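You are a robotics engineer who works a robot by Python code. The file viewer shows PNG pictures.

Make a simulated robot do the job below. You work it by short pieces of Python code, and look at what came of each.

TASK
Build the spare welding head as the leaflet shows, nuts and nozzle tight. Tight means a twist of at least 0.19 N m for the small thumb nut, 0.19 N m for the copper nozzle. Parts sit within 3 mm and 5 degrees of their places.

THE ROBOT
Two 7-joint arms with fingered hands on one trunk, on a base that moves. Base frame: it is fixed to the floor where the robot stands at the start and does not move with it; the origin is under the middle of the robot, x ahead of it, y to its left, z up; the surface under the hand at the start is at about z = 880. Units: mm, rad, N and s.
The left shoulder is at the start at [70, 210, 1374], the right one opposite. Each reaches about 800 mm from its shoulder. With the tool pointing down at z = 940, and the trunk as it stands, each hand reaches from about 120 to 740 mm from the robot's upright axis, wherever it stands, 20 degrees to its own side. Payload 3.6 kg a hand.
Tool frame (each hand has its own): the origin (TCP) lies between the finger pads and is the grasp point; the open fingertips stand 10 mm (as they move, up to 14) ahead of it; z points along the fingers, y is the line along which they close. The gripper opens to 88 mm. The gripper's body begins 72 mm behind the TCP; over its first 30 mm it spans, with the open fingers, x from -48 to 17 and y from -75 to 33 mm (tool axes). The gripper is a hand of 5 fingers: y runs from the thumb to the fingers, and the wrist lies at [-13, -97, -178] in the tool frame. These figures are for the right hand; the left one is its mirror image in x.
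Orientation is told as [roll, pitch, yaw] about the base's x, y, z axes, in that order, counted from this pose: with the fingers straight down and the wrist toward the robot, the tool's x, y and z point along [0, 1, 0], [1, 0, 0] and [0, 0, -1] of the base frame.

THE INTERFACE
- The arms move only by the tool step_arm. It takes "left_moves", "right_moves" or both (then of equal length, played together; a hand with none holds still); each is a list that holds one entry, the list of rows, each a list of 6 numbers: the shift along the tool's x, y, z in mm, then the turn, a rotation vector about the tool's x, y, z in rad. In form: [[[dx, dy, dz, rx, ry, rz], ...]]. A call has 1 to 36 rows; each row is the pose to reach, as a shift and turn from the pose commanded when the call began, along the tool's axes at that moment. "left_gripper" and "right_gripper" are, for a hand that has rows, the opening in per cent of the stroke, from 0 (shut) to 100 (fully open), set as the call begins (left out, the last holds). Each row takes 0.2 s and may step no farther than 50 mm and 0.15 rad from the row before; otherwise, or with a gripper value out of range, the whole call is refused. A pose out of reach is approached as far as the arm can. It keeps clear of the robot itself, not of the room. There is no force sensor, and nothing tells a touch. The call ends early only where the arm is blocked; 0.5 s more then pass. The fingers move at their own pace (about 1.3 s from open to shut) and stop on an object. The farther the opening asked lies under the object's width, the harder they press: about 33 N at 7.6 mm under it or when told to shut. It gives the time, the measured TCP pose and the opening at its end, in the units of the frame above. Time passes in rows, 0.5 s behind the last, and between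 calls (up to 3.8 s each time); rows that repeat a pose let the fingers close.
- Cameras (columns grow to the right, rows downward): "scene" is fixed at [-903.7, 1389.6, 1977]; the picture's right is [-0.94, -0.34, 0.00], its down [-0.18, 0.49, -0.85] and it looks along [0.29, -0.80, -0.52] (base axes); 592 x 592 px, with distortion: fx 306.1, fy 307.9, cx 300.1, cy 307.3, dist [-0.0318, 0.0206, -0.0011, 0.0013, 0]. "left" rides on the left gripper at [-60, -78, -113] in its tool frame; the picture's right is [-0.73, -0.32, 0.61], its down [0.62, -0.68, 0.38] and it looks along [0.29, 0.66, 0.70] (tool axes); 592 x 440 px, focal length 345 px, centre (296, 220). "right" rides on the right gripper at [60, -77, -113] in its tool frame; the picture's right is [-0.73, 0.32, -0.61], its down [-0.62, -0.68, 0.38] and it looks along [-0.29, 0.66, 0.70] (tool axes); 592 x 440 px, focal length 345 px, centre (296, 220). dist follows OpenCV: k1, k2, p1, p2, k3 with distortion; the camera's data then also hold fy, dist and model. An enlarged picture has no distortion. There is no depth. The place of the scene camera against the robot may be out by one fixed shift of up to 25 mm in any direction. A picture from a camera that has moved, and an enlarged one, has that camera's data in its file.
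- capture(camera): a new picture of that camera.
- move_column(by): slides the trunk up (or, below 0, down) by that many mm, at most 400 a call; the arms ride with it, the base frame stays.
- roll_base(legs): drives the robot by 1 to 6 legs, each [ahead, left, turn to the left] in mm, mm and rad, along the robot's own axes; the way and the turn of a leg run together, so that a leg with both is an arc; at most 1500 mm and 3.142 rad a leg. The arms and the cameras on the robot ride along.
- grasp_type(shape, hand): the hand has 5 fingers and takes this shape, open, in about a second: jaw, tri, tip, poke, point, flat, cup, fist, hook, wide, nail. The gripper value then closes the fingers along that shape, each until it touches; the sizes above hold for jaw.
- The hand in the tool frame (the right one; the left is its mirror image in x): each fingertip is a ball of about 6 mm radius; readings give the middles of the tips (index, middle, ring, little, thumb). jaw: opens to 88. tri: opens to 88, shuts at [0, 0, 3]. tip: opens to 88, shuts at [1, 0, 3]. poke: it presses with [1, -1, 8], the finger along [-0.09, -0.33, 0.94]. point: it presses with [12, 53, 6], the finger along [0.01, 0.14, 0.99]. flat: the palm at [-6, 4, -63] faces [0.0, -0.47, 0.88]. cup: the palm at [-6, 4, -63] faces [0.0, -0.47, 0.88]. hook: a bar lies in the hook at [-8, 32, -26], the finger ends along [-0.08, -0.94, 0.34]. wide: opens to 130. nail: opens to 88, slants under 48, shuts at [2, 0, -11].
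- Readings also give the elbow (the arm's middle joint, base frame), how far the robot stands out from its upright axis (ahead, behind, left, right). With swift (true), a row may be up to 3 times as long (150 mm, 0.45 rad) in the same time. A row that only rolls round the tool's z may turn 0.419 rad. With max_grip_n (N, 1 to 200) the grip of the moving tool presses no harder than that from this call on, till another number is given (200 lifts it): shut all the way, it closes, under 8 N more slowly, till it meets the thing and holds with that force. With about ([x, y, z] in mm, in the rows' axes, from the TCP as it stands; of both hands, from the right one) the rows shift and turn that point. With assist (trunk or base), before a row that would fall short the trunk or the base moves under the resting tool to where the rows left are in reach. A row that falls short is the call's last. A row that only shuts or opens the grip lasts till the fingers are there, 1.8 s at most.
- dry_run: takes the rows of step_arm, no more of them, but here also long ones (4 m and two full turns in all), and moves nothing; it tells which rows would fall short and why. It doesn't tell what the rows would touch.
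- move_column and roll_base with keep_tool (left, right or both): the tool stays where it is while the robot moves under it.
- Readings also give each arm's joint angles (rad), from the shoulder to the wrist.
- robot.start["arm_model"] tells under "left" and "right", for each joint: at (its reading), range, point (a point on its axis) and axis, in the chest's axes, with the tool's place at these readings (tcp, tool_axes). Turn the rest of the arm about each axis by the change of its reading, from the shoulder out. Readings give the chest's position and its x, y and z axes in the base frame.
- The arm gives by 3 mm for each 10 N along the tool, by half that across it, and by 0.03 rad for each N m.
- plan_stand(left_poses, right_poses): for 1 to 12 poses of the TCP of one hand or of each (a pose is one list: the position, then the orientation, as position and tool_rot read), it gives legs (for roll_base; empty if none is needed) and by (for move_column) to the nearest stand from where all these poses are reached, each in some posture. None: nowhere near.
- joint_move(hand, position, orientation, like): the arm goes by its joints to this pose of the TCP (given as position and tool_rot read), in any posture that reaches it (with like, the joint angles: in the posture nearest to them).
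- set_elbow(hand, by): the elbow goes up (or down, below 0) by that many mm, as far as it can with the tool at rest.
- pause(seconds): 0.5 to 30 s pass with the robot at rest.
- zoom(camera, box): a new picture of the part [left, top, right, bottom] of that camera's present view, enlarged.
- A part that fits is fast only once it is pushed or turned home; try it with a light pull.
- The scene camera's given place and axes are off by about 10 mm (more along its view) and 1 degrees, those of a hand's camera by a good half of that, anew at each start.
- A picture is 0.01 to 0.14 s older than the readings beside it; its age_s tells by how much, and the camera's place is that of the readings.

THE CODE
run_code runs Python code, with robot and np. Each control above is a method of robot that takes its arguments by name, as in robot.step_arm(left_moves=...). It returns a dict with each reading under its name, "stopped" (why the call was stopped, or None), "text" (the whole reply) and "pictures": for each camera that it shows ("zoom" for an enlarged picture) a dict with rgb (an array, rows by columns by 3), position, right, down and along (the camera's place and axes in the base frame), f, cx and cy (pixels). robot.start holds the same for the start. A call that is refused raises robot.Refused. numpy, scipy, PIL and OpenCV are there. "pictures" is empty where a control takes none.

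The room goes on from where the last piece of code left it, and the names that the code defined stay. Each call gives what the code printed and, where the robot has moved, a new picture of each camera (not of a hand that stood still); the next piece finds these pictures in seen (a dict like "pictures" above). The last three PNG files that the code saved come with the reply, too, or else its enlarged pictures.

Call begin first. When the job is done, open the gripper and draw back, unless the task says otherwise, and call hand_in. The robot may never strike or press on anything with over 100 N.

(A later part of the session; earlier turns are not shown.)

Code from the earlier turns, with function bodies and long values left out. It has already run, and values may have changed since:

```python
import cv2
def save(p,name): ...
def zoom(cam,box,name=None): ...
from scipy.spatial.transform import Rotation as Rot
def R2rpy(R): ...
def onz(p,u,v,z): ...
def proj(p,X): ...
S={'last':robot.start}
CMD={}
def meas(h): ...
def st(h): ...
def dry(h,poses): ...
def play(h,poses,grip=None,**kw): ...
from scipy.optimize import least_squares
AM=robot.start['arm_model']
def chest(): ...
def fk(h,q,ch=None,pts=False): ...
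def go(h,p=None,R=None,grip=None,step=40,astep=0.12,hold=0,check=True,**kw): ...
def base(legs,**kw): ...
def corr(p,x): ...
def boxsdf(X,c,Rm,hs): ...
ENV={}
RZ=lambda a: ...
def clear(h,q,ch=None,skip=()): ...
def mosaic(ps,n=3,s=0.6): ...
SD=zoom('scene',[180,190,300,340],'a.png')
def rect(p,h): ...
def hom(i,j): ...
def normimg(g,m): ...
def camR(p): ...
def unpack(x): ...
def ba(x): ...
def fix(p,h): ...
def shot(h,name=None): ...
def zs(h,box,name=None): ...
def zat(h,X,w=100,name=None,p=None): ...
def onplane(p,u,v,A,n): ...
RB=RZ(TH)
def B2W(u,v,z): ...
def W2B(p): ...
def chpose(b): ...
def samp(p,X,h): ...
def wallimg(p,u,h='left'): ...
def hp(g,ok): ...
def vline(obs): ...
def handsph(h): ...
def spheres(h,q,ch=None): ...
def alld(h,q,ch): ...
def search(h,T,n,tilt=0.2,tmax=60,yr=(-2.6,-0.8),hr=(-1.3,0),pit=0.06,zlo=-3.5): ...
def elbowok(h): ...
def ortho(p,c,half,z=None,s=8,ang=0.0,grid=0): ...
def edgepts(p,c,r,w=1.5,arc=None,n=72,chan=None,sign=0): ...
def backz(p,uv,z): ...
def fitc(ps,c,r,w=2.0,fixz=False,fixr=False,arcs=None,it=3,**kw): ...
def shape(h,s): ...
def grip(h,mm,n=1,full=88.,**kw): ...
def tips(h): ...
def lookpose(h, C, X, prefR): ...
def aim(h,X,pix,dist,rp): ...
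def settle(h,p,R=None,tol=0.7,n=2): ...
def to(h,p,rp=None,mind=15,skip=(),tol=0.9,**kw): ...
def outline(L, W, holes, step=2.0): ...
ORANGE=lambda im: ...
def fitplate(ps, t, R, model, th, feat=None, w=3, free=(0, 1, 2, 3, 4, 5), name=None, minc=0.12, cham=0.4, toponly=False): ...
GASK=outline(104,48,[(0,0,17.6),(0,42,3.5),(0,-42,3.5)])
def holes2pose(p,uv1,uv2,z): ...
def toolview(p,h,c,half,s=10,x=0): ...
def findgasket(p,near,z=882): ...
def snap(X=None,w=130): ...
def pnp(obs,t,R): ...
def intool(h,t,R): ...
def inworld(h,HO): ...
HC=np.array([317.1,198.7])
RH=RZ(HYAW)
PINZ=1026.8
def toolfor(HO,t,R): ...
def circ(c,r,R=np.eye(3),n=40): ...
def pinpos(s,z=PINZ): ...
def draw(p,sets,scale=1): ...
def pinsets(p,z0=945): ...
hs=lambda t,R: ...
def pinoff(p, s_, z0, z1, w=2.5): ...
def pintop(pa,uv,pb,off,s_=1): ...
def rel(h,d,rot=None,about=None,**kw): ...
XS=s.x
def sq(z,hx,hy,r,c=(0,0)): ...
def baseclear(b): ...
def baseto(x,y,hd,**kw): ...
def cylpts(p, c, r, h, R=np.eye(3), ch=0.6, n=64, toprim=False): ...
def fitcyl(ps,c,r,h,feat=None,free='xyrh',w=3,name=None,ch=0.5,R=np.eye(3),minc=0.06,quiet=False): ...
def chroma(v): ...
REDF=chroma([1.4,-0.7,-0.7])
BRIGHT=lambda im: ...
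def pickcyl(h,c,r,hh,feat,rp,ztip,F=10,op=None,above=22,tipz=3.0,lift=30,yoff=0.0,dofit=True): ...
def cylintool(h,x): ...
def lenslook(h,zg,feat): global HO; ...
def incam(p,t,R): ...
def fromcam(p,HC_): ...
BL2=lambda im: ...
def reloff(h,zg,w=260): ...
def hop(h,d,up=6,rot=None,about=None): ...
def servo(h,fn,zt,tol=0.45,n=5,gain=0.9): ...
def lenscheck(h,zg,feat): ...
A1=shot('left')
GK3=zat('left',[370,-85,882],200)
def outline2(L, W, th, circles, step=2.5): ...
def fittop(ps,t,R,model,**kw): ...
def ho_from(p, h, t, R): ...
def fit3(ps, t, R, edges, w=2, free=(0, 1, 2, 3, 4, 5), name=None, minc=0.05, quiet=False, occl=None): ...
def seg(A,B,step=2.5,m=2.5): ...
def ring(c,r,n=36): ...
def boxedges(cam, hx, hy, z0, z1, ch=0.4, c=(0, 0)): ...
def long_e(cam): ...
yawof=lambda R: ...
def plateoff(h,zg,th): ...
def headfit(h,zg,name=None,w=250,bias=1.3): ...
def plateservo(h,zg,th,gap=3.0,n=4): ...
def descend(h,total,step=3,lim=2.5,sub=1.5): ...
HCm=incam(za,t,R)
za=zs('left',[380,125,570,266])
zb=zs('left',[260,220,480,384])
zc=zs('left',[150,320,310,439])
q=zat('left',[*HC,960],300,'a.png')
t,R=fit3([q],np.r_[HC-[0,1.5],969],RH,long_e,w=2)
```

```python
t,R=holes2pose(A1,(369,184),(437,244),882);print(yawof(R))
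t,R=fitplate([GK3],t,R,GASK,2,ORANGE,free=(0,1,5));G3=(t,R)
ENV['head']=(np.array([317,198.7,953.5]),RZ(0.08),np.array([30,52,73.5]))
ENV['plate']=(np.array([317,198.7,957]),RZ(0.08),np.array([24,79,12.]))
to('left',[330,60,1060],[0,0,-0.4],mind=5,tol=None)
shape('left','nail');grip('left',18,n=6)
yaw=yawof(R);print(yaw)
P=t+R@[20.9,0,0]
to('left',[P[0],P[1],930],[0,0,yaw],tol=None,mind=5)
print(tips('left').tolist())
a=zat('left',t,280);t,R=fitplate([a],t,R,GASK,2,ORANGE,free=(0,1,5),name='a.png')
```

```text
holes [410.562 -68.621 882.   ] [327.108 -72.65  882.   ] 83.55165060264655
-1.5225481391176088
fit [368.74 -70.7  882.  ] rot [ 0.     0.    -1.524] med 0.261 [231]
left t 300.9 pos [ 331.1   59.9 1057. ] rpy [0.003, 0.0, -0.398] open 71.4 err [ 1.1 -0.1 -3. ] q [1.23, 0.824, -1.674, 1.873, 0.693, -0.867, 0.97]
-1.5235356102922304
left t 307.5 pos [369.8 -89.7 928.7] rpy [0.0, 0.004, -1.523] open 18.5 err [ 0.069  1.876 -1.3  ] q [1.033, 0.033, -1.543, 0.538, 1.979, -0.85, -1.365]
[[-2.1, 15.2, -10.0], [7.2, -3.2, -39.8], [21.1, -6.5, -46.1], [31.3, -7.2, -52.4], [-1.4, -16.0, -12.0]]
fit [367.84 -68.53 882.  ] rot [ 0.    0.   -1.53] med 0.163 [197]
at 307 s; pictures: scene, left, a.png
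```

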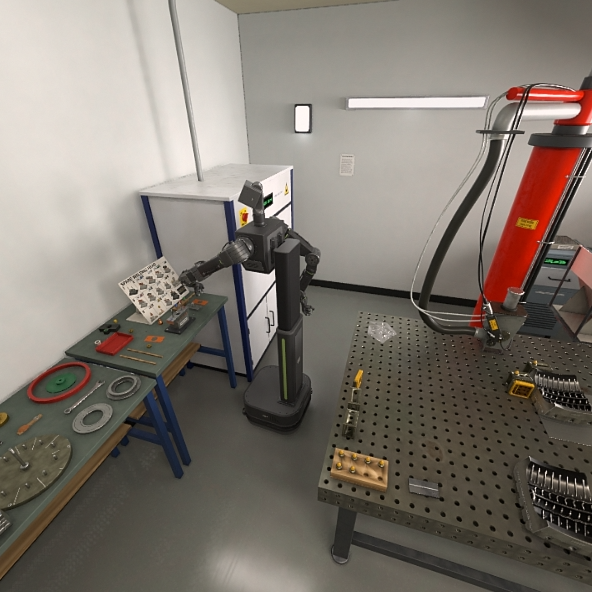

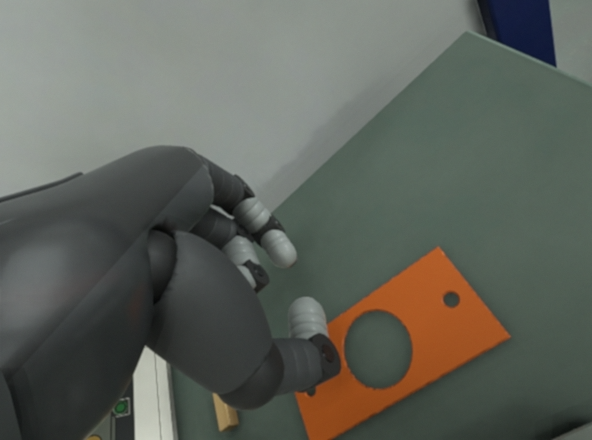

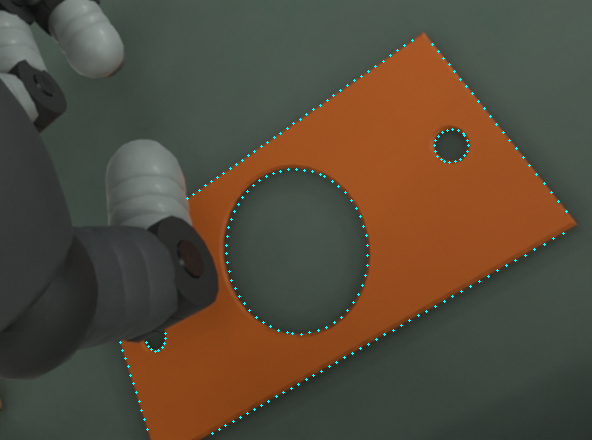

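```python
rel('left',[0,0,15])
r=base([[90,0,0]],keep_tool='left');st('left');print(r['stands out'])
def pickgasket(h,t,R,pitch=0.0):
    yaw=yawof(R);sx=2.0 if h=='left' else -2.0
    P=t+R@[20.9+0.7,sx,0];P[2]=0
    to(h,P+[0,0,905],[0,pitch,yaw],mind=None,step=15,tol=None,grip=18/0.88,max_grip_n=200)
    a=zat(h,t,280);t2,R=fitplate([a],t,R,GASK,2,ORANGE,free=(0,1,5),name='c.png')
    if np.linalg.norm(t2-t)>4: raise RuntimeError('moved?')
    t=t2;yaw=yawof(R);P=t+R@[20.9+0.7,sx,0];P[2]=0
    to(h,P+[0,0,886],[0,pitch,yaw],mind=None,step=15)
    a=zat(h,t,280);t2,R=fitplate([a],t,R,GASK,2,ORANGE,free=(0,1,5),name='c.png')
    if np.linalg.norm(t2-t)>3: raise RuntimeError('moved?')
    for z in (878,873):
        go(h,P+[0,0,z],step=4); st(h)
    e=meas(h)[0][2]-CMD[h][0][2]
    if e<1.2: rel(h,[0,0,-1.5]);st(h)
    play(h,[CMD[h]]*4,grip=0,max_grip_n=5); st(h)
    go(h,P+[0,0,882],step=3);go(h,P+[0,0,905],step=6); st(h)
    return t,R
t,R=pickgasket('left',t,R)
a=zs('left',[170,150,560,440],'a.png')
```

```text
base [-101.5, -71.6, 0.002] [-99.1, -69.9, 1397.9]
left t 310.8 pos [372.1 -90.4 943.2] rpy [-0.002, 0.003, -1.522] open 18.5 err [0. 0. 0.] q [1.119, 0.353, -1.81, 1.306, 1.723, -0.559, -0.785]
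[533.0, 267.0, 362.0, 359.0]
left t 312.1 pos [369.2 -91.5 904.1] rpy [-0.007, 0.001, -1.532] open 18.5 err [-1.518 -1.473 -0.9  ] q [1.014, 0.298, -1.758, 1.157, 1.768, -0.567, -0.942]
fit [367.42 -68.76 882.  ] rot [ 0.    0.   -1.53] med 0.23 [172]
left t 314.1 pos [369.8 -90.  885.2] rpy [0.0, 0.006, -1.525] open 18.5 err [-0.51   0.254 -0.8  ] q [0.967, 0.271, -1.735, 1.082, 1.777, -0.56, -1.0]
fit [369.09 -68.3  882.  ] rot [ 0.    0.   -1.53] med 0.133 [149]
left t 315.1 pos [370.8 -88.6 877.5] rpy [-0.001, 0.008, -1.524] open 18.5 err [ 0.49   1.654 -0.5  ] q [0.946, 0.258, -1.721, 1.047, 1.785, -0.564, -1.035]
left t 316.1 pos [370.1 -89.6 875. ] rpy [0.001, 0.002, -1.523] open 19.4 err [-0.21   0.654  2.   ] q [0.935, 0.251, -1.71, 1.03, 1.792, -0.565, -1.056]
left t 317.6 pos [370.1 -89.8 875.1] rpy [0.001, 0.002, -1.523] open 3.3 err [-0.21   0.454  2.1  ] q [0.935, 0.251, -1.71, 1.03, 1.792, -0.565, -1.056]
left t 319.8 pos [370.  -89.2 904.7] rpy [-0.001, 0.007, -1.522] open 1.3 err [-0.31   1.054 -0.3  ] q [1.025, 0.305, -1.773, 1.176, 1.749, -0.55, -0.908]
at 320 s; pictures: scene, right, left, c.png, a.png
```

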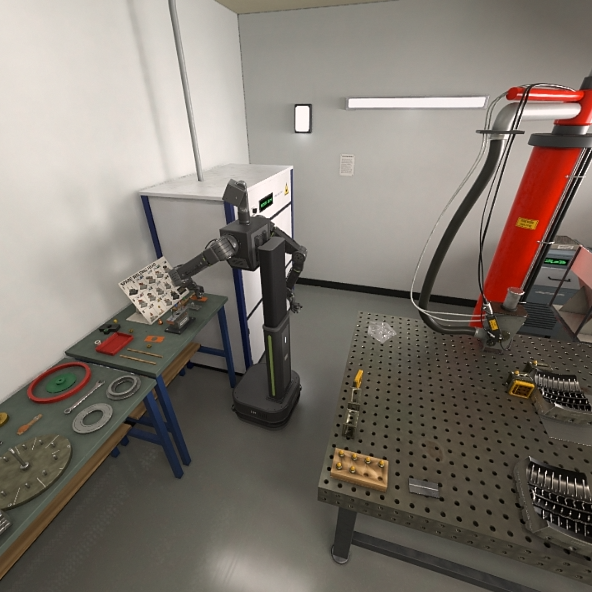

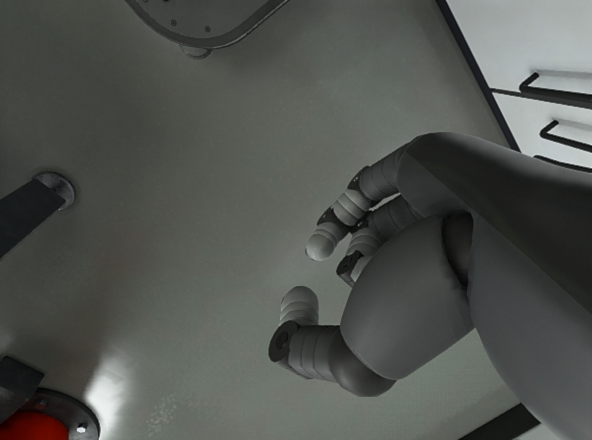

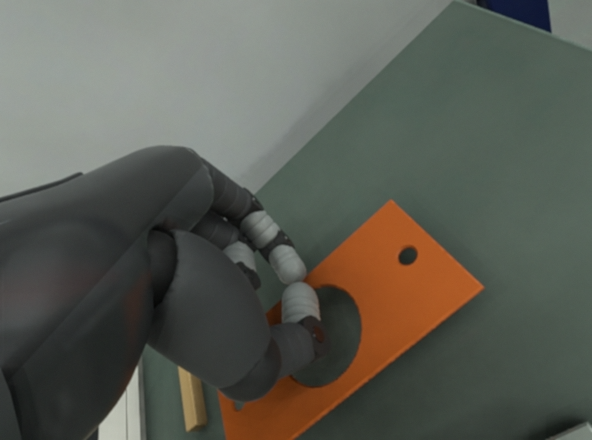

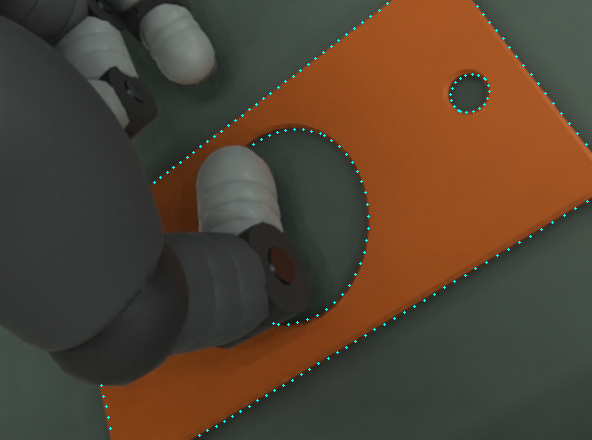

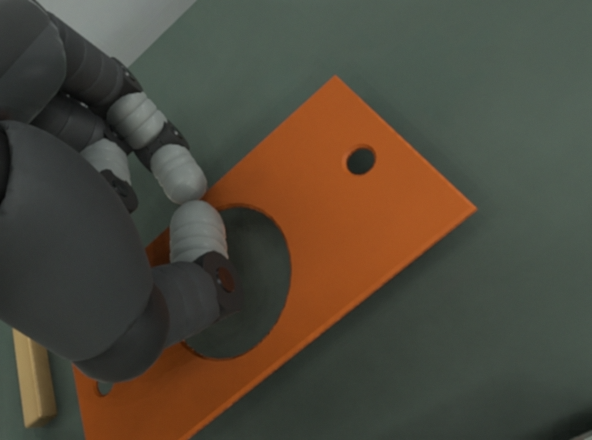

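```python
def gaskinhand(h,t,R,w=4,name=None):
    a=zs(h,[200,170,540,423] if h=='left' else [52,170,392,423])
    if t is None: t,R=fromcam(a,HCm)
    t,R=fitplate([a],t,R,GASK,2,ORANGE,w=w);t,R=fitplate([a],t,R,GASK,2,ORANGE,w=1.5,name=name)
    return a,t,R
a,t,R=gaskinhand('left',t+[0,0,29.5],R);HCm=incam(a,t,R);HO=ho_from(a,'left',t,R);print(HO[0])
to('left',[375,-70,975],None,mind=None,tol=None,step=20)
to('left',[400,40,1050],[0,0,-0.6],mind=None,tol=None,step=25)
base([[-80,0,0]])
Pt,Rt=toolfor(HO,[*HC,1050],RZ(0.079))
to('left',[Pt[0],70,1052],Rt,mind=None,tol=None,step=25)
to('left',Pt,Rt,mind=None,tol=None,step=25)
a,t,R=gaskinhand('left',None,None,name='a.png');HCm=incam(a,t,R);HO=ho_from(a,'left',t,R);print(HO[0])
```

```text
fit [366.   -64.47 915.68] rot [ 0.04   0.117 -1.405] med 0.037 [154]
fit [366.01 -64.48 915.65] rot [ 0.04   0.116 -1.405] med 0.042 [154]
[ -2.436 -24.298 -10.472]
left t 321.0 pos [374.9 -69.9 976. ] rpy [0.003, 0.004, -1.524] open 2.0 err [-0.1  0.1  1. ] q [1.183, 0.447, -1.796, 1.433, 1.7, -0.6, -0.73]
left t 323.1 pos [ 398.5   40.7 1052.2] rpy [0.001, 0.0, -0.597] open 1.7 err [-1.5  0.7  2.2] q [1.234, 0.827, -1.702, 1.909, 0.757, -0.782, 0.794]
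base [-176.4, -67.4, 0.002] [-174.9, -67.2, 1395.5]
left t 326.5 pos [ 341.    70.8 1053.6] rpy [-0.025, -0.114, -0.032] open 0.0 err [-1.486  0.8    1.6  ] q [1.052, 0.82, -1.534, 1.967, 0.356, -1.133, 1.393]
left t 328.4 pos [ 339.7  200.1 1045. ] rpy [-0.025, -0.114, -0.032] open 0.4 err [-2.786  0.131  2.741] q [1.07, 1.143, -1.578, 1.932, 0.436, -0.789, 1.26]
fit [ 317.58  199.98 1045.01] rot [ 0.001 -0.179  0.045] med 0.118 [104]
fit [ 319.22  199.9  1041.61] rot [ 0.004 -0.273  0.044] med 0.112 [109]
[ -1.77  -20.856   1.166]
at 328 s; pictures: scene, right, left, a.png
```

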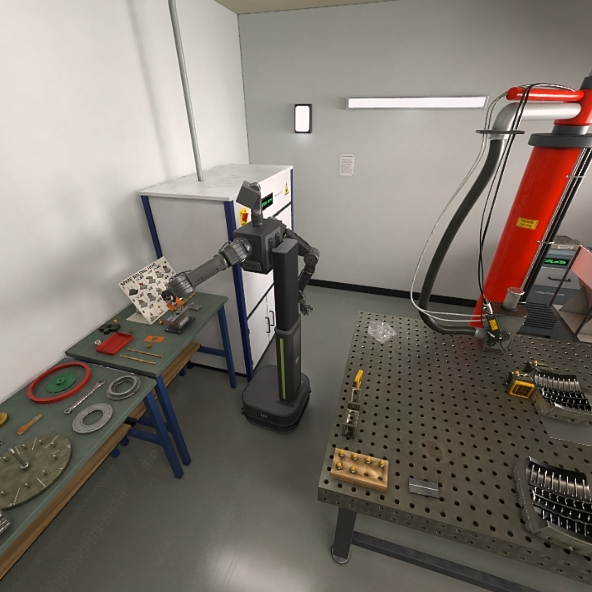

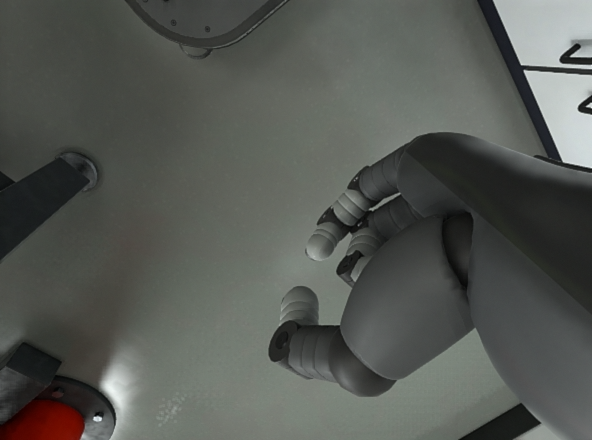

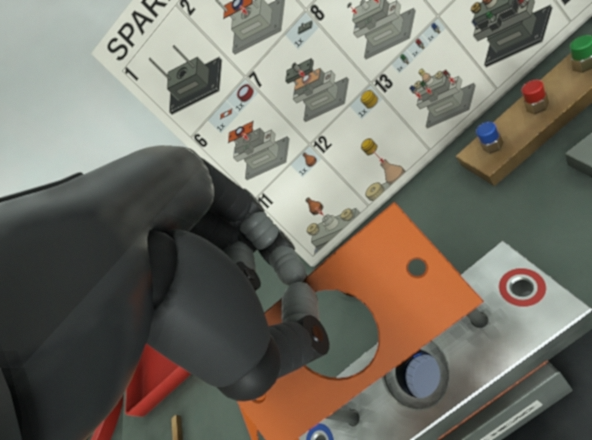

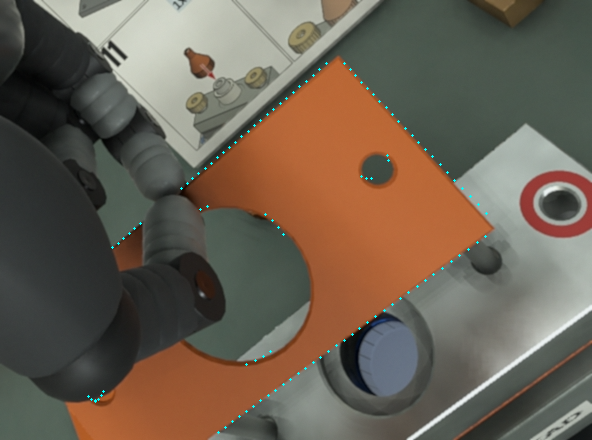

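```python
t,R=pnp([(a,339,57,(24,-52,0)),(a,493,228,(-24,-52,0)),(a,378,169,(0,-42,0)),(a,101,396,(0,42,0))],t,R);print(t,Rot.from_matrix(R).as_euler('xyz'))
a,t,R=gaskinhand('left',t,R,w=2.5,name='a.png');HCm=incam(a,t,R);HO=ho_from(a,'left',t,R);print(HO[0])
zoom('scene',[150,280,200,330],'b.png')
```

```text
pnp res 1.2
[ 318.8    200.012 1037.185] [ 0.08  -0.749  0.038]
fit [ 318.39  199.84 1039.06] rot [ 0.048 -0.747  0.031] med 0.093 [151]
fit [ 318.38  199.84 1039.09] rot [ 0.049 -0.748  0.03 ] med 0.089 [151]
[ -1.798 -21.967   3.578]
at 328 s; pictures: a.png, b.png
```

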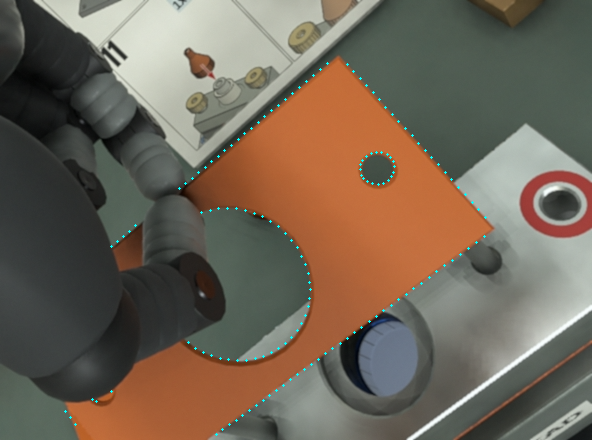

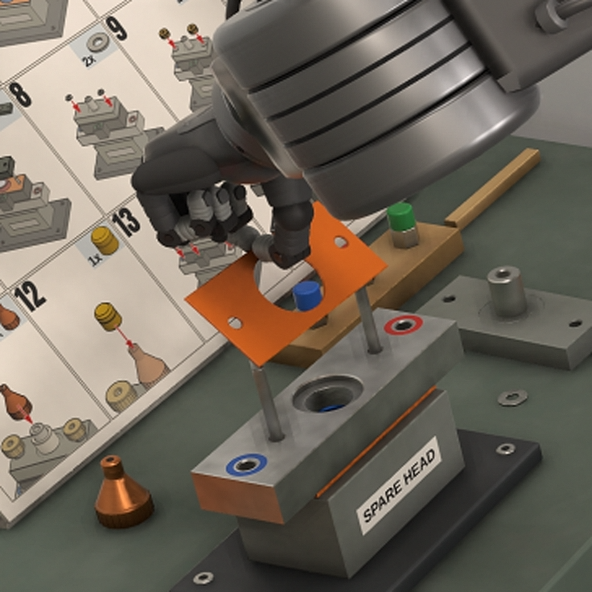

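```python
Pt,Rt=toolfor(HO,[*HC,1043],RZ(0.079));print(Pt,R2rpy(Rt))
p0,Ra=CMD['left'];c0=p0+Ra@HO[0];c1=np.r_[HC,1043];rv=Rot.from_matrix(Rt@Ra.T).as_rotvec()
ps=[]
for s in np.linspace(0,1,9)[1:]:
    Rs=Rot.from_rotvec(rv*s).as_matrix()@Ra;ps.append((c0+(c1-c0)*s-Rs@HO[0],Rs))
tx=dry('left',ps);print(tx)
if 'every row' in tx:
    play('left',ps);st('left')
    a,t,R=gaskinhand('left',None,None,name='a.png');HCm=incam(a,t,R);HO=ho_from(a,'left',t,R);print(HO[0])
```

```text
[ 336.877  200.319 1032.761] [-0.137  0.628 -0.033]
every row is in reach
left fingertips at the last pose, as now bent (base frame): [[345.0, 199.0, 1041.0], [362.0, 213.0, 1073.0], [362.0, 228.0, 1078.0], [364.0, 239.0, 1080.0], [335.0, 200.0, 1049.0]]
left t 330.4 pos [ 336.8  199.9 1034.7] rpy [-0.139, 0.63, -0.035] open 0.6 err [-0.077 -0.419  1.939] q [1.244, 0.84, -1.595, 1.337, 1.51, -1.194, 0.539]
fit [ 317.27  201.9  1042.75] rot [-0.01   0.007 -0.023] med 0.055 [150]
fit [ 317.27  201.91 1042.69] rot [-0.01   0.01  -0.023] med 0.056 [150]
[  1.504 -21.064   4.245]
at 330 s; pictures: scene, left, a.png
```

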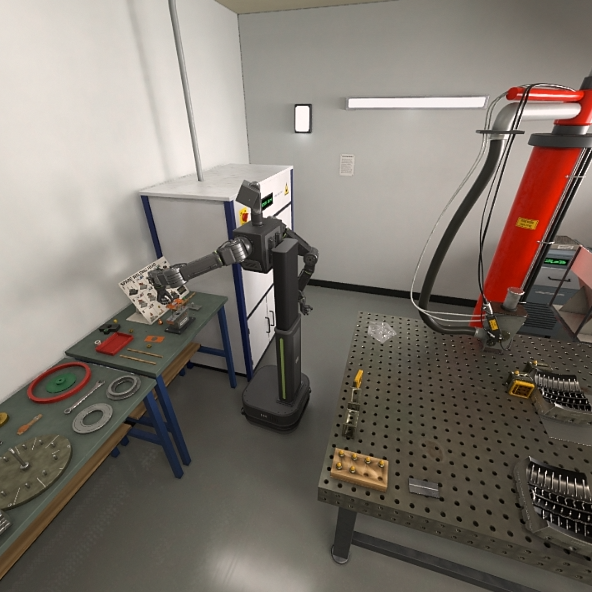

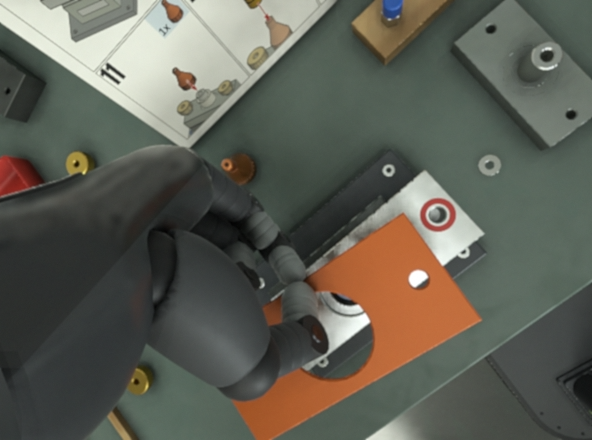

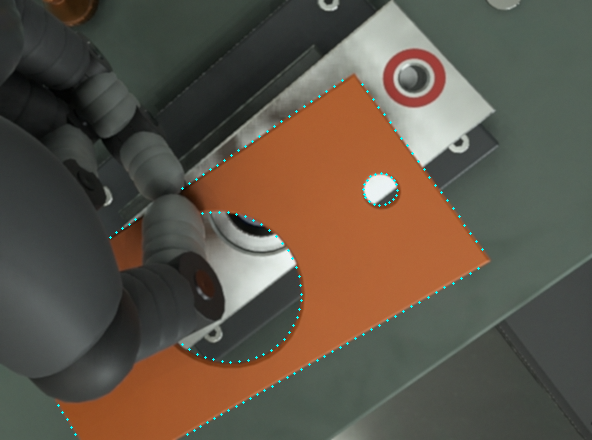

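```python
def orangeocc(p,X):
    m=cv2.dilate((ORANGE(p['rgb'].astype(float))>0.22).astype(np.uint8),np.ones((9,9),np.uint8));uv=proj(p,X)
    return m[np.clip(uv[:,1].astype(int),0,m.shape[0]-1),np.clip(uv[:,0].astype(int),0,m.shape[1]-1)]>0
def longref(h,name=None):
    q=zat(h,np.r_[HC,969]+RH@[0,-50,0],150)
    ed=lambda cam:[e for e in boxedges(cam,24,79,-24,0)]+[ring((0,-67,0),9.6)+(REDF,2.0)]
    occ=lambda p,X:orangeocc(p,X)&(np.linalg.norm((X-np.r_[HC,969]-RH@[0,-67,0])[:,:2],axis=1)>12)
    t,R=fit3([q],np.r_[HC-[0,1],969],RZ(0.078),ed,w=3,free=(0,1),name=name,occl=occ);return t
def gaskoff(h,ref):
    global HCm
    a,t,R=gaskinhand(h,None,None,w=3);HCm=incam(a,t,R)
    tr=ref(h);e=Rot.from_matrix(RZ(0.079)@R.T).as_rotvec();d=t-tr;d[2]=t[2]-2-PINZ
    print('gasket off',d.round(2),'rot needed',e.round(3));return d,e,t
tr=longref('left','a.png')
d=t-tr;e=Rot.from_matrix(RZ(0.079)@R.T).as_rotvec()
hop('left',[-d[0],-d[1],PINZ+2+4-t[2]],up=1,rot=e,about=t)
d,e,t=gaskoff('left',longref)
q=zat('left',pinpos(-1),100);save(draw(q,pinsets(q,1020)),'b.png')
```

```text
fit3 [318.49 197.25 969.  ] rot [0.    0.    0.078] med 0.203 89
fit [ 317.44  196.42 1033.03] rot [-0.004 -0.007  0.065] med 0.054 [151]
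fit [ 317.44  196.42 1033.04] rot [-0.004 -0.008  0.065] med 0.055 [151]
fit3 [317.51 196.28 969.  ] rot [0.    0.    0.078] med 0.09 76
gasket off [-0.08  0.14  4.24] rot needed [0.003 0.008 0.014]
at 332 s; pictures: scene, left, a.png, b.png
```

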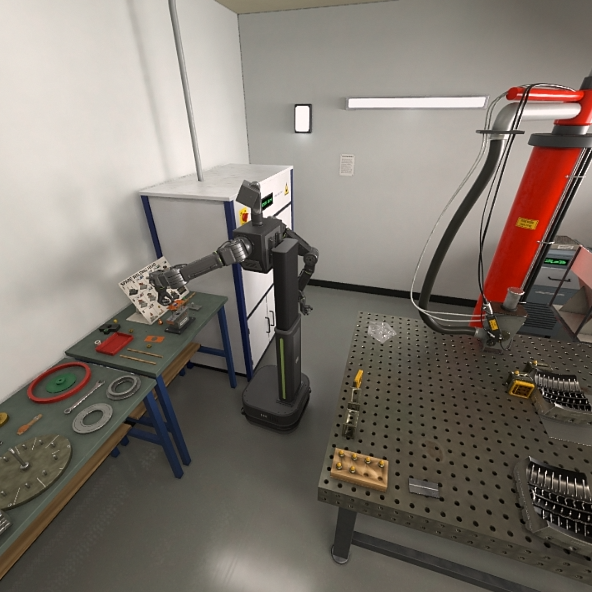

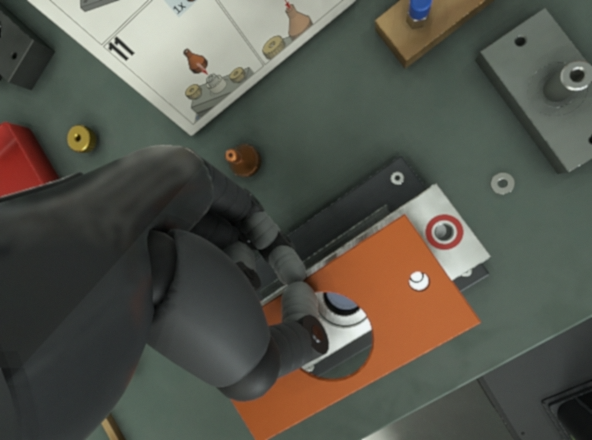

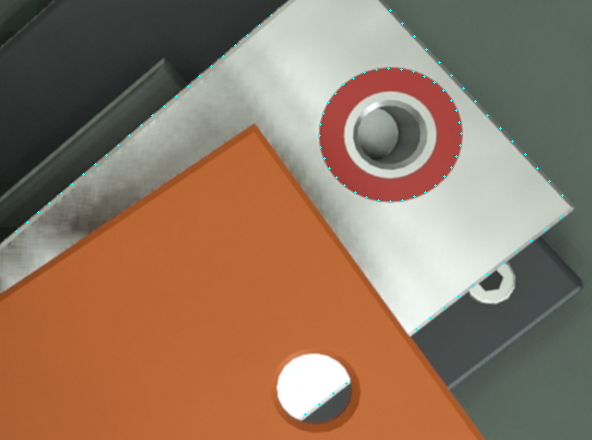

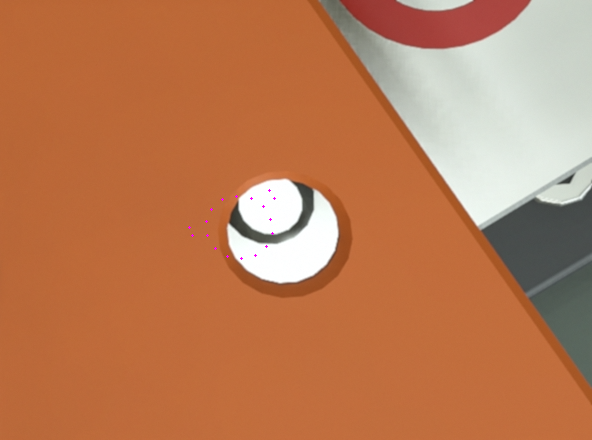

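```python
tq,Rq=fromcam(q,HCm);hR=tq+Rq@[0,-42,-1];pin=onz(q,270,206,PINZ);print(hR,pin,hR-pin)
want=pin+RZ(0.079)@[0,42,0];dd=(want-tq)[:2];print(dd)
hop('left',[dd[0],dd[1],-2],up=2,rot=e,about=tq)
q=zat('left',pinpos(-1),100,'a.png')
rel('left',[0,0,-8],step=2);st('left')
a,t,R=gaskinhand('left',None,None,name='b.png');HCm=incam(a,t,R)
zoom('scene',[150,280,200,330],'c.png')
```

```text
[ 320.152  154.506 1032.19 ] [ 320.781  154.387 1026.8  ] [-0.63   0.119  5.39 ]
[ 0.031 -0.165]
left t 335.1 pos [ 336.8  198.6 1014.2] rpy [-0.121, 0.624, 0.092] open 0.6 err [-1.369  0.659  1.302] q [1.208, 0.826, -1.595, 1.319, 1.466, -1.154, 0.667]
fit [ 318.31  196.8  1023.16] rot [-0.012  0.006  0.071] med 0.053 [152]
fit [ 318.31  196.78 1023.2 ] rot [-0.012  0.004  0.071] med 0.051 [152]
at 335 s; pictures: scene, left, a.png, b.png, c.png
```

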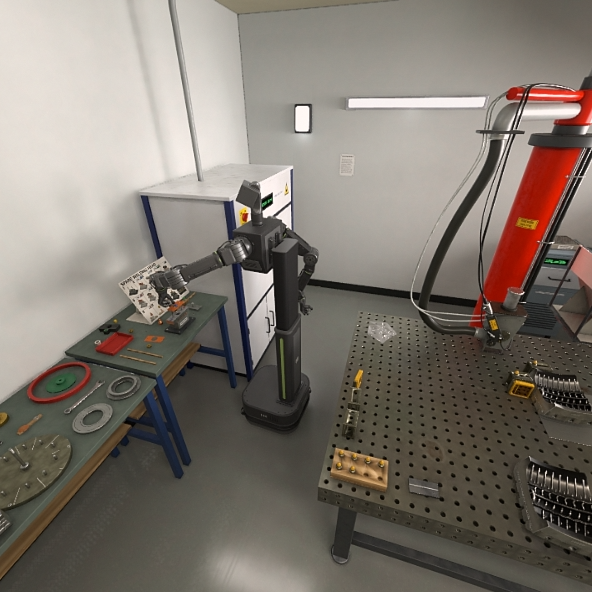

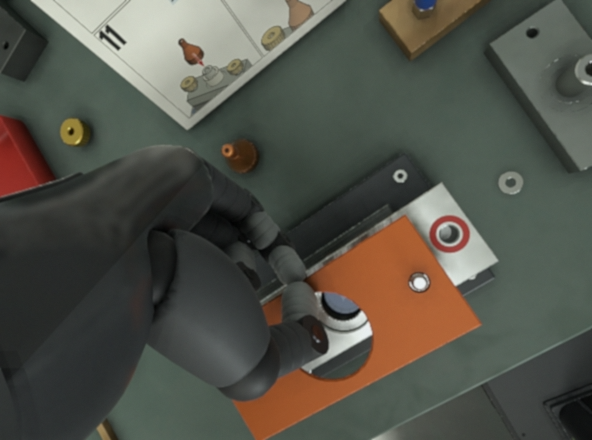

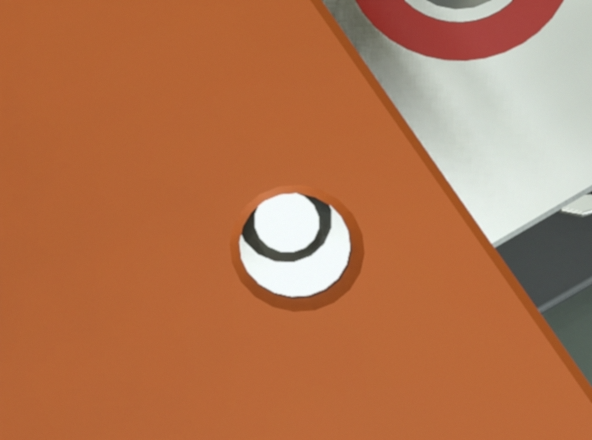

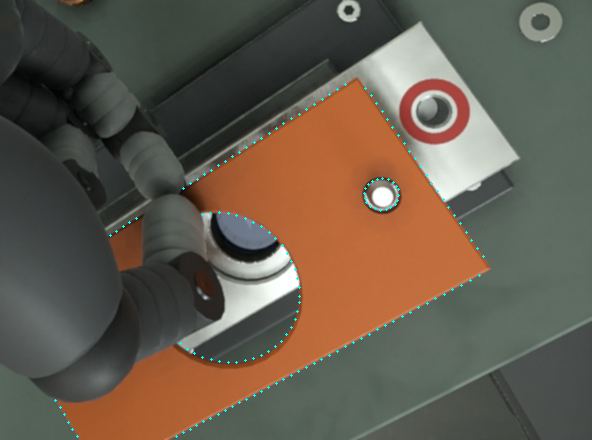

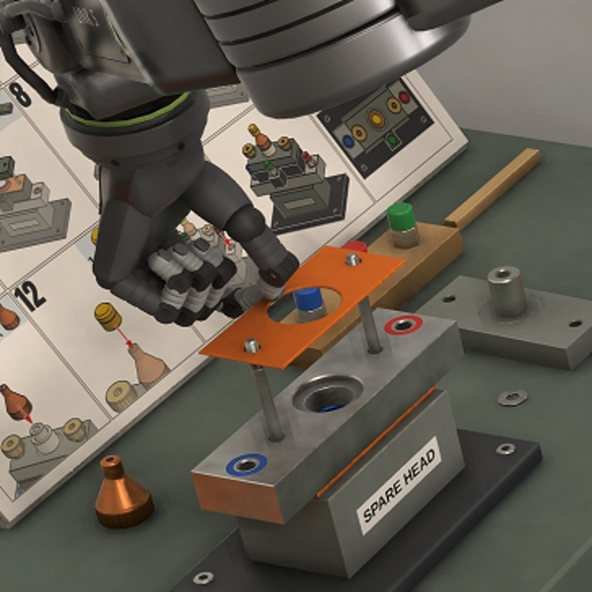

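```python
rel('left',[-0.5,0,-45],step=5);st('left')
zoom('scene',[150,285,200,335],'a.png')
grip('left',14,n=5,max_grip_n=200)
rel('left',[0,0,30],step=8);rel('left',[0,0,60],step=20);st('left')
to('left',[330,220,1075],[0,0.1,-0.3],mind=None,tol=None)
q,tg,Rg=headfit('left',971,'b.png')
```

```text
left t 337.6 pos [342.8 197.9 980.9] rpy [-0.123, 0.621, 0.093] open 2.7 err [ 5.131 -0.041 13.002] q [1.166, 0.763, -1.625, 1.196, 1.487, -1.08, 0.609]
left t 342.5 pos [ 335.1  199.1 1060.2] rpy [-0.122, 0.624, 0.094] open 15.5 err [-2.569  1.159  2.302] q [1.281, 0.88, -1.573, 1.417, 1.482, -1.243, 0.705]
left t 344.3 pos [ 328.1  219.9 1076. ] rpy [0.003, 0.098, -0.302] open 15.5 err [-1.9 -0.1  1. ] q [1.239, 1.183, -1.597, 1.859, 1.056, -0.803, 0.559]
fit [317.39 197.67 971.17] rot [0.    0.    0.082] med 0.059 [206]
at 344 s; pictures: scene, left, a.png, b.png
```

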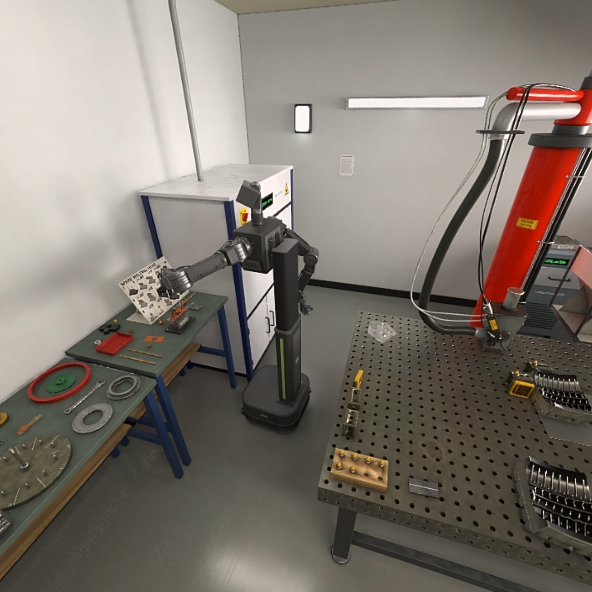

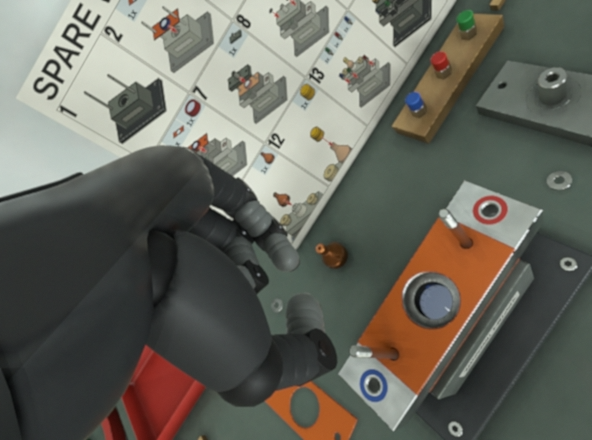

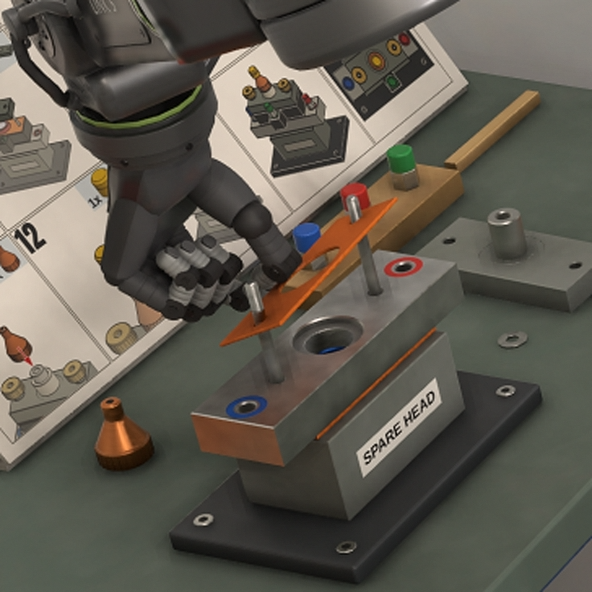

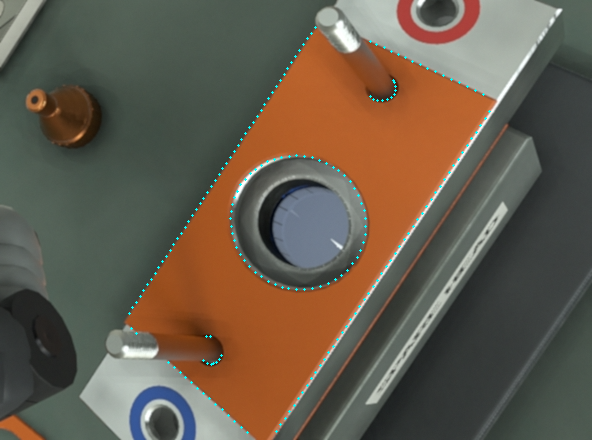

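```python
to('left',[330,260,1090],[0,0,-0.4],mind=None,tol=None)
for s_ in ('point','hook','cup','wide'):
    shape('left',s_);print(s_,tips('left').tolist())
    if s_ in('hook','cup'):
        grip('left',62,n=4);print('  70%',tips('left').tolist());grip('left',88,n=3)
shape('left','tri');grip('left',48,n=5)
def solve1(T,x0,tipoff=np.array([0,0,3.]),tilt=0.25,pit=(-0.03,0.03),want=35,fixb=False):
    rg=np.array(AM['left']['range']);sc=np.array([100,100,1,100.])
    def res(x):
        b=x[:4]*sc;q=x[4:];p,R=fk('left',q,chpose(b));d=alld('left',q,chpose(b))
        return np.r_[(p+R@tipoff-T)*6,max(0,abs(R[2,0])-tilt)*1000,max(0,R[2,1]-pit[1],pit[0]-R[2,1])*1000,np.maximum(0,want-d),np.maximum(0,35-baseclear(b))*2,(x[:3]-x0[:3])*(1000 if fixb else 0.01)]
    lo=np.r_[-1,0,-1.6,-3.6,rg[:,0]+0.12];hi_=np.r_[3,4,1.6,0.25,rg[:,1]-0.12]
    s=least_squares(res,np.clip(x0,lo+1e-3,hi_-1e-3),bounds=(lo,hi_),max_nfev=80)
    b=s.x[:4]*sc;q=s.x[4:];p,R=fk('left',q,chpose(b))
    print(round(s.cost),b.round(2),q.round(2),R2rpy(R).round(2),'base',round(baseclear(b).min()),{k:v[0] for k,v in clear('left',q,chpose(b),skip=('cab',)).items()});return s.x
x=np.r_[1.15,2.3,-0.66,-2.9,1.16,0.81,-1.04,1.38,1.42,-1.04,-0.57]
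for v in (-24,-50,-75,-100,-125,-158):
    print(v,end=' ');x=solve1(B2W(759,v,889),x,tilt=0.3)
```

```text
left t 346.2 pos [ 329.1  260.3 1090.9] rpy [0.0, -0.003, -0.404] open 15.5 err [-0.9  0.3  0.9] q [1.229, 1.309, -1.583, 1.834, 1.232, -0.627, 0.248]
point [[-11.6, 54.9, -1.0], [7.7, -6.7, -42.7], [20.6, -9.1, -48.5], [32.8, -8.9, -50.9], [-16.3, 27.2, -21.7]]
hook [[-6.8, 28.6, -12.4], [9.5, 34.6, -6.5], [24.1, 28.0, -11.8], [40.0, 19.5, -23.9], [-41.5, 41.7, -35.5]]
  70% [[-6.9, 15.4, -20.0], [9.1, 18.0, -17.0], [22.5, 13.0, -20.7], [38.1, 6.8, -31.7], [-40.9, 40.8, -35.3]]
cup [[-16.1, 81.3, -21.8], [8.0, 90.1, -17.3], [31.1, 82.1, -21.0], [51.7, 61.9, -29.0], [-46.3, 34.2, -28.5]]
  70% [[-15.1, 75.8, -15.6], [7.6, 83.2, -9.4], [30.9, 77.8, -15.3], [52.0, 59.3, -26.0], [-44.6, 33.3, -30.2]]
wide [[-4.4, 70.8, -11.9], [9.8, 71.9, -11.3], [24.0, 72.9, -14.8], [40.8, 66.8, -32.7], [-4.6, -66.7, -8.2]]
-24 0 [ 110.61  228.64   -0.69 -292.13] [ 1.17  0.86 -0.99  1.41  1.43 -1.13 -0.63] [ 0.23 -0.   -1.67] base 35 {'leaf': 35, 'wall': 35, 'head': 49, 'table': 2, 'gus1': 42, 'gus2': 63, 'plate': 68}
-50 0 [ 122.72  228.83   -0.6  -360.  ] [ 1.41  0.68 -1.14  1.3   1.54 -1.14 -0.73] [ 0.3  -0.03 -1.78] base 35 {'leaf': 34, 'wall': 35, 'head': 51, 'table': 2, 'gus1': 35, 'gus2': 46, 'plate': 35}
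-75 399 [ 129.16  226.7    -0.61 -360.  ] [ 1.49  0.67 -1.28  1.31  1.54 -1.05 -0.61] [ 0.31 -0.04 -1.72] base 27 {'leaf': 24, 'wall': 39, 'head': 46, 'table': 2, 'gus1': 30, 'gus2': 42, 'plate': 32}
-100 2167 [ 134.07  221.96   -0.62 -353.99] [ 1.49  0.64 -1.3   1.3   1.52 -1.01 -0.57] [ 0.31 -0.05 -1.71] base 21 {'leaf': 9, 'wall': 39, 'head': 38, 'table': 2, 'gus1': 26, 'gus2': 45, 'plate': 30}
-125 5507 [ 140.81  212.65   -0.62 -347.05] [ 1.49  0.6  -1.33  1.28  1.51 -0.97 -0.56] [ 0.32 -0.06 -1.71] base 16 {'leaf': -8, 'wall': 39, 'head': 30, 'table': 2, 'gus1': 23, 'gus2': 48, 'plate': 29}
-158 12249 [ 148.73  200.03   -0.61 -334.9 ] [ 1.48  0.56 -1.36  1.24  1.51 -0.92 -0.55] [ 0.32 -0.07 -1.72] base 10 {'leaf': -32, 'wall': 40, 'head': 19, 'table': 2, 'gus1': 9, 'gus2': 40, 'plate': 31}
at 360 s; pictures: scene, left
```

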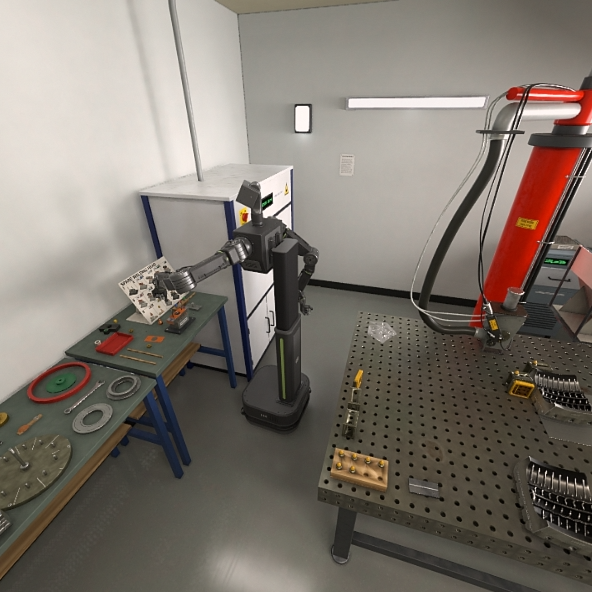

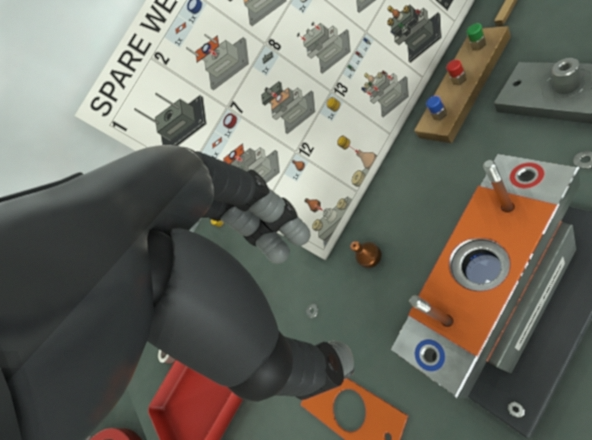

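```python
SF=corr(zoom('scene',[215,200,305,290]),XS);cp,cR=chest()
def boxw(c,hs,R=np.eye(3),st_=8):
    o=[]
    for a_ in range(3):
        b_,c_=(a_+1)%3,(a_+2)%3
        for s1 in (1,-1):
            for s2 in (1,-1):
                for t_ in np.arange(-hs[a_],hs[a_],st_):
                    v=np.zeros(3);v[a_]=t_;v[b_]=s1*hs[b_];v[c_]=s2*hs[c_];o.append(v)
    return np.array(o)@R.T+c
save(draw(SF,[(boxw(cp+[45,0,-30],[95,140,120]),(0,255,0)),(np.array(fk('left',np.array(S['last']['left_joint angles']),pts=True)[2]),(255,0,0))],1.5),'a.png')
save(draw(corr(SD,XS),[(boxw(np.array([-96,200,1375])+[45,0,-30],[95,140,120]),(0,255,0))],1.5),'b.png')
```

```text
at 360 s; pictures: a.png, b.png
```

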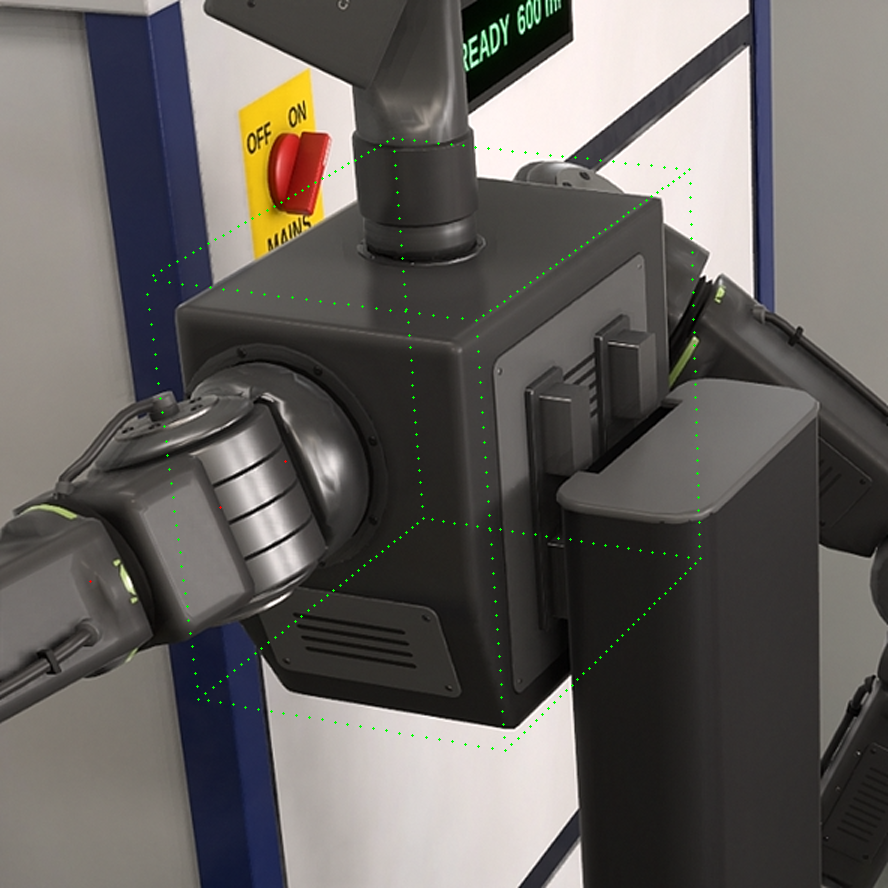

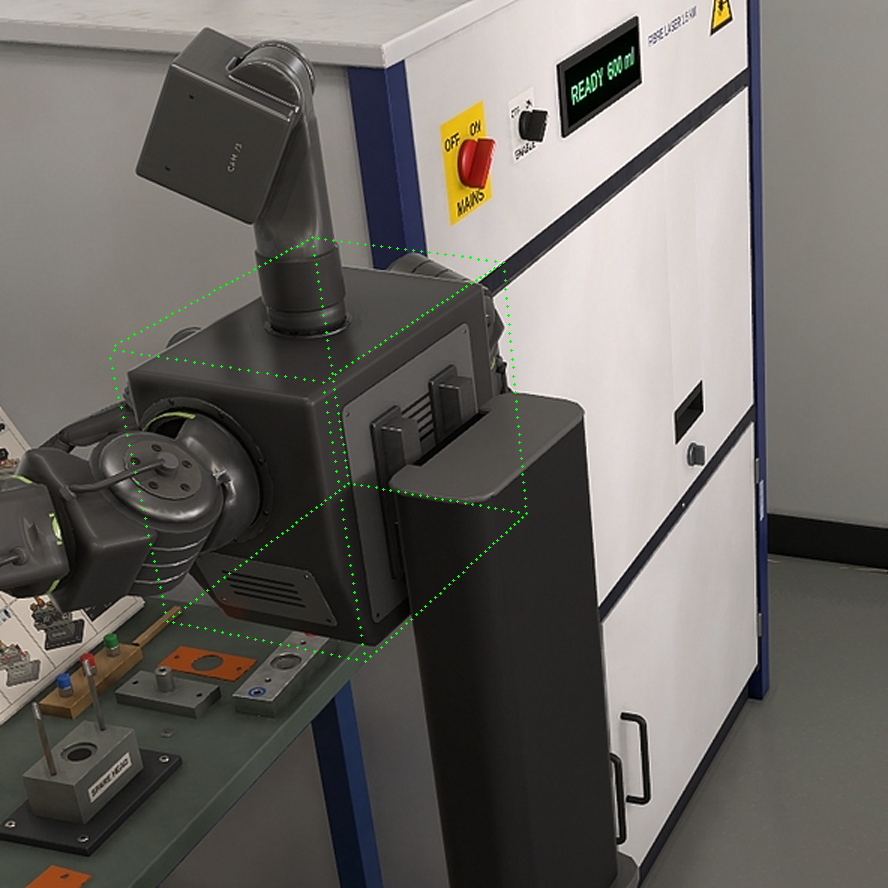

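```python
CHP=np.array([(x,y,z) for x,yy,z in ((130,138,-85),(105,125,-152),(130,138,0)) for y in np.linspace(-yy,yy,9)]+[(x,s*yy,z) for x in (-40,0,40,75) for s in (1,-1) for yy,z in ((138,-85),(125,-152))],float)
def chestd(ch):
    C=CHP@ch[1].T+ch[0];return np.concatenate([boxsdf(C,*ENV[k]) for k in ('head','plate','table')])
ENV['clutter']=(B2W(480,330,890),RB,np.array([300,240,14.]))
def alld(h,q,ch):
    C,r=spheres(h,q,ch); out=[]
    for k,(c,Rm,hs) in ENV.items():
        d=boxsdf(C,c,Rm,hs)-r
        if k=='table': d=np.r_[d[:4]*5+35,d[4:]+10]
        if k=='clutter': d=d[14:]
        out.append(d)
    return np.r_[np.concatenate(out),chestd(ch)]
def show(x):
    b=x[:4]*[100,100,1,100];print('   chest',round(chestd(chpose(b)).min()))
x=np.r_[1.0,2.3,-0.66,-2.7,1.16,0.81,-1.04,1.38,1.42,-1.04,-0.57];XSOL={}
for v in (-24,-50,-75):
    print(v,end=' ');x=solve1(B2W(759,v,889),x,tilt=0.3);show(x);XSOL[v]=x
print('top entry')
for x0 in (np.r_[0.88,1.0,-1.04,-0.3,1.36,0.94,-2.4,0.93,0.36,0.47,1.04],np.r_[0.99,1.07,-0.95,-0.95,1.56,0.97,-2.39,1.15,-0.36,0.38,1.76],np.r_[0.74,1.13,-1.17,-1.44,-1.0,2.11,-0.06,1.23,0.47,0.5,1.15]):
    x=solve1(B2W(759,-158,889),x0,tilt=0.25,pit=(-0.05,0.05),want=25);show(x)
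```

```text
-24 114 [  90.13  250.85   -0.67 -290.73] [ 1.22  0.75 -1.03  1.25  1.49 -1.07 -0.85] [ 0.31 -0.03 -1.77] base 33 {'leaf': 28, 'wall': 36, 'head': 69, 'table': 2, 'gus1': 38, 'gus2': 62, 'plate': 79, 'clutter': 53}
   chest 27
-50 731 [ 102.26  244.13   -0.68 -295.21] [ 1.27  0.74 -1.11  1.27  1.48 -1.03 -0.77] [ 0.31 -0.04 -1.75] base 31 {'leaf': 20, 'wall': 38, 'head': 62, 'table': 2, 'gus1': 32, 'gus2': 47, 'plate': 74, 'clutter': 56}
   chest 15
-75 2139 [ 111.43  239.63   -0.69 -298.34] [ 1.32  0.74 -1.2   1.29  1.47 -0.97 -0.66] [ 0.31 -0.04 -1.72] base 26 {'leaf': 11, 'wall': 39, 'head': 53, 'table': 2, 'gus1': 29, 'gus2': 42, 'plate': 69, 'clutter': 63}
   chest 6
top entry
137 [ 84.9  101.54  -1.03 -52.72] [ 1.44  0.98 -2.45  0.98  0.05  0.46  1.35] [ 0.13  0.05 -1.68] base 33 {'leaf': 16, 'wall': 18, 'head': 227, 'table': 1, 'gus1': 145, 'gus2': 34, 'plate': 285, 'clutter': 168}
   chest 162
133 [ 86.39 102.88  -1.02 -60.14] [ 1.46  0.97 -2.45  1.   -0.03  0.43  1.57] [ 0.07  0.05 -1.56] base 33 {'leaf': 16, 'wall': 18, 'head': 221, 'table': 2, 'gus1': 142, 'gus2': 28, 'plate': 279, 'clutter': 178}
   chest 154
186 [  74.48  100.06   -1.14 -153.76] [-1.03  2.13 -0.08  1.25  0.43  0.5   1.31] [ 0.07  0.05 -1.58] base 33 {'leaf': 14, 'wall': 16, 'head': 138, 'table': 2, 'gus1': 158, 'gus2': 30, 'plate': 195, 'clutter': 177}
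   chest 100
at 360 s; pictures: none, as the robot has not moved
```

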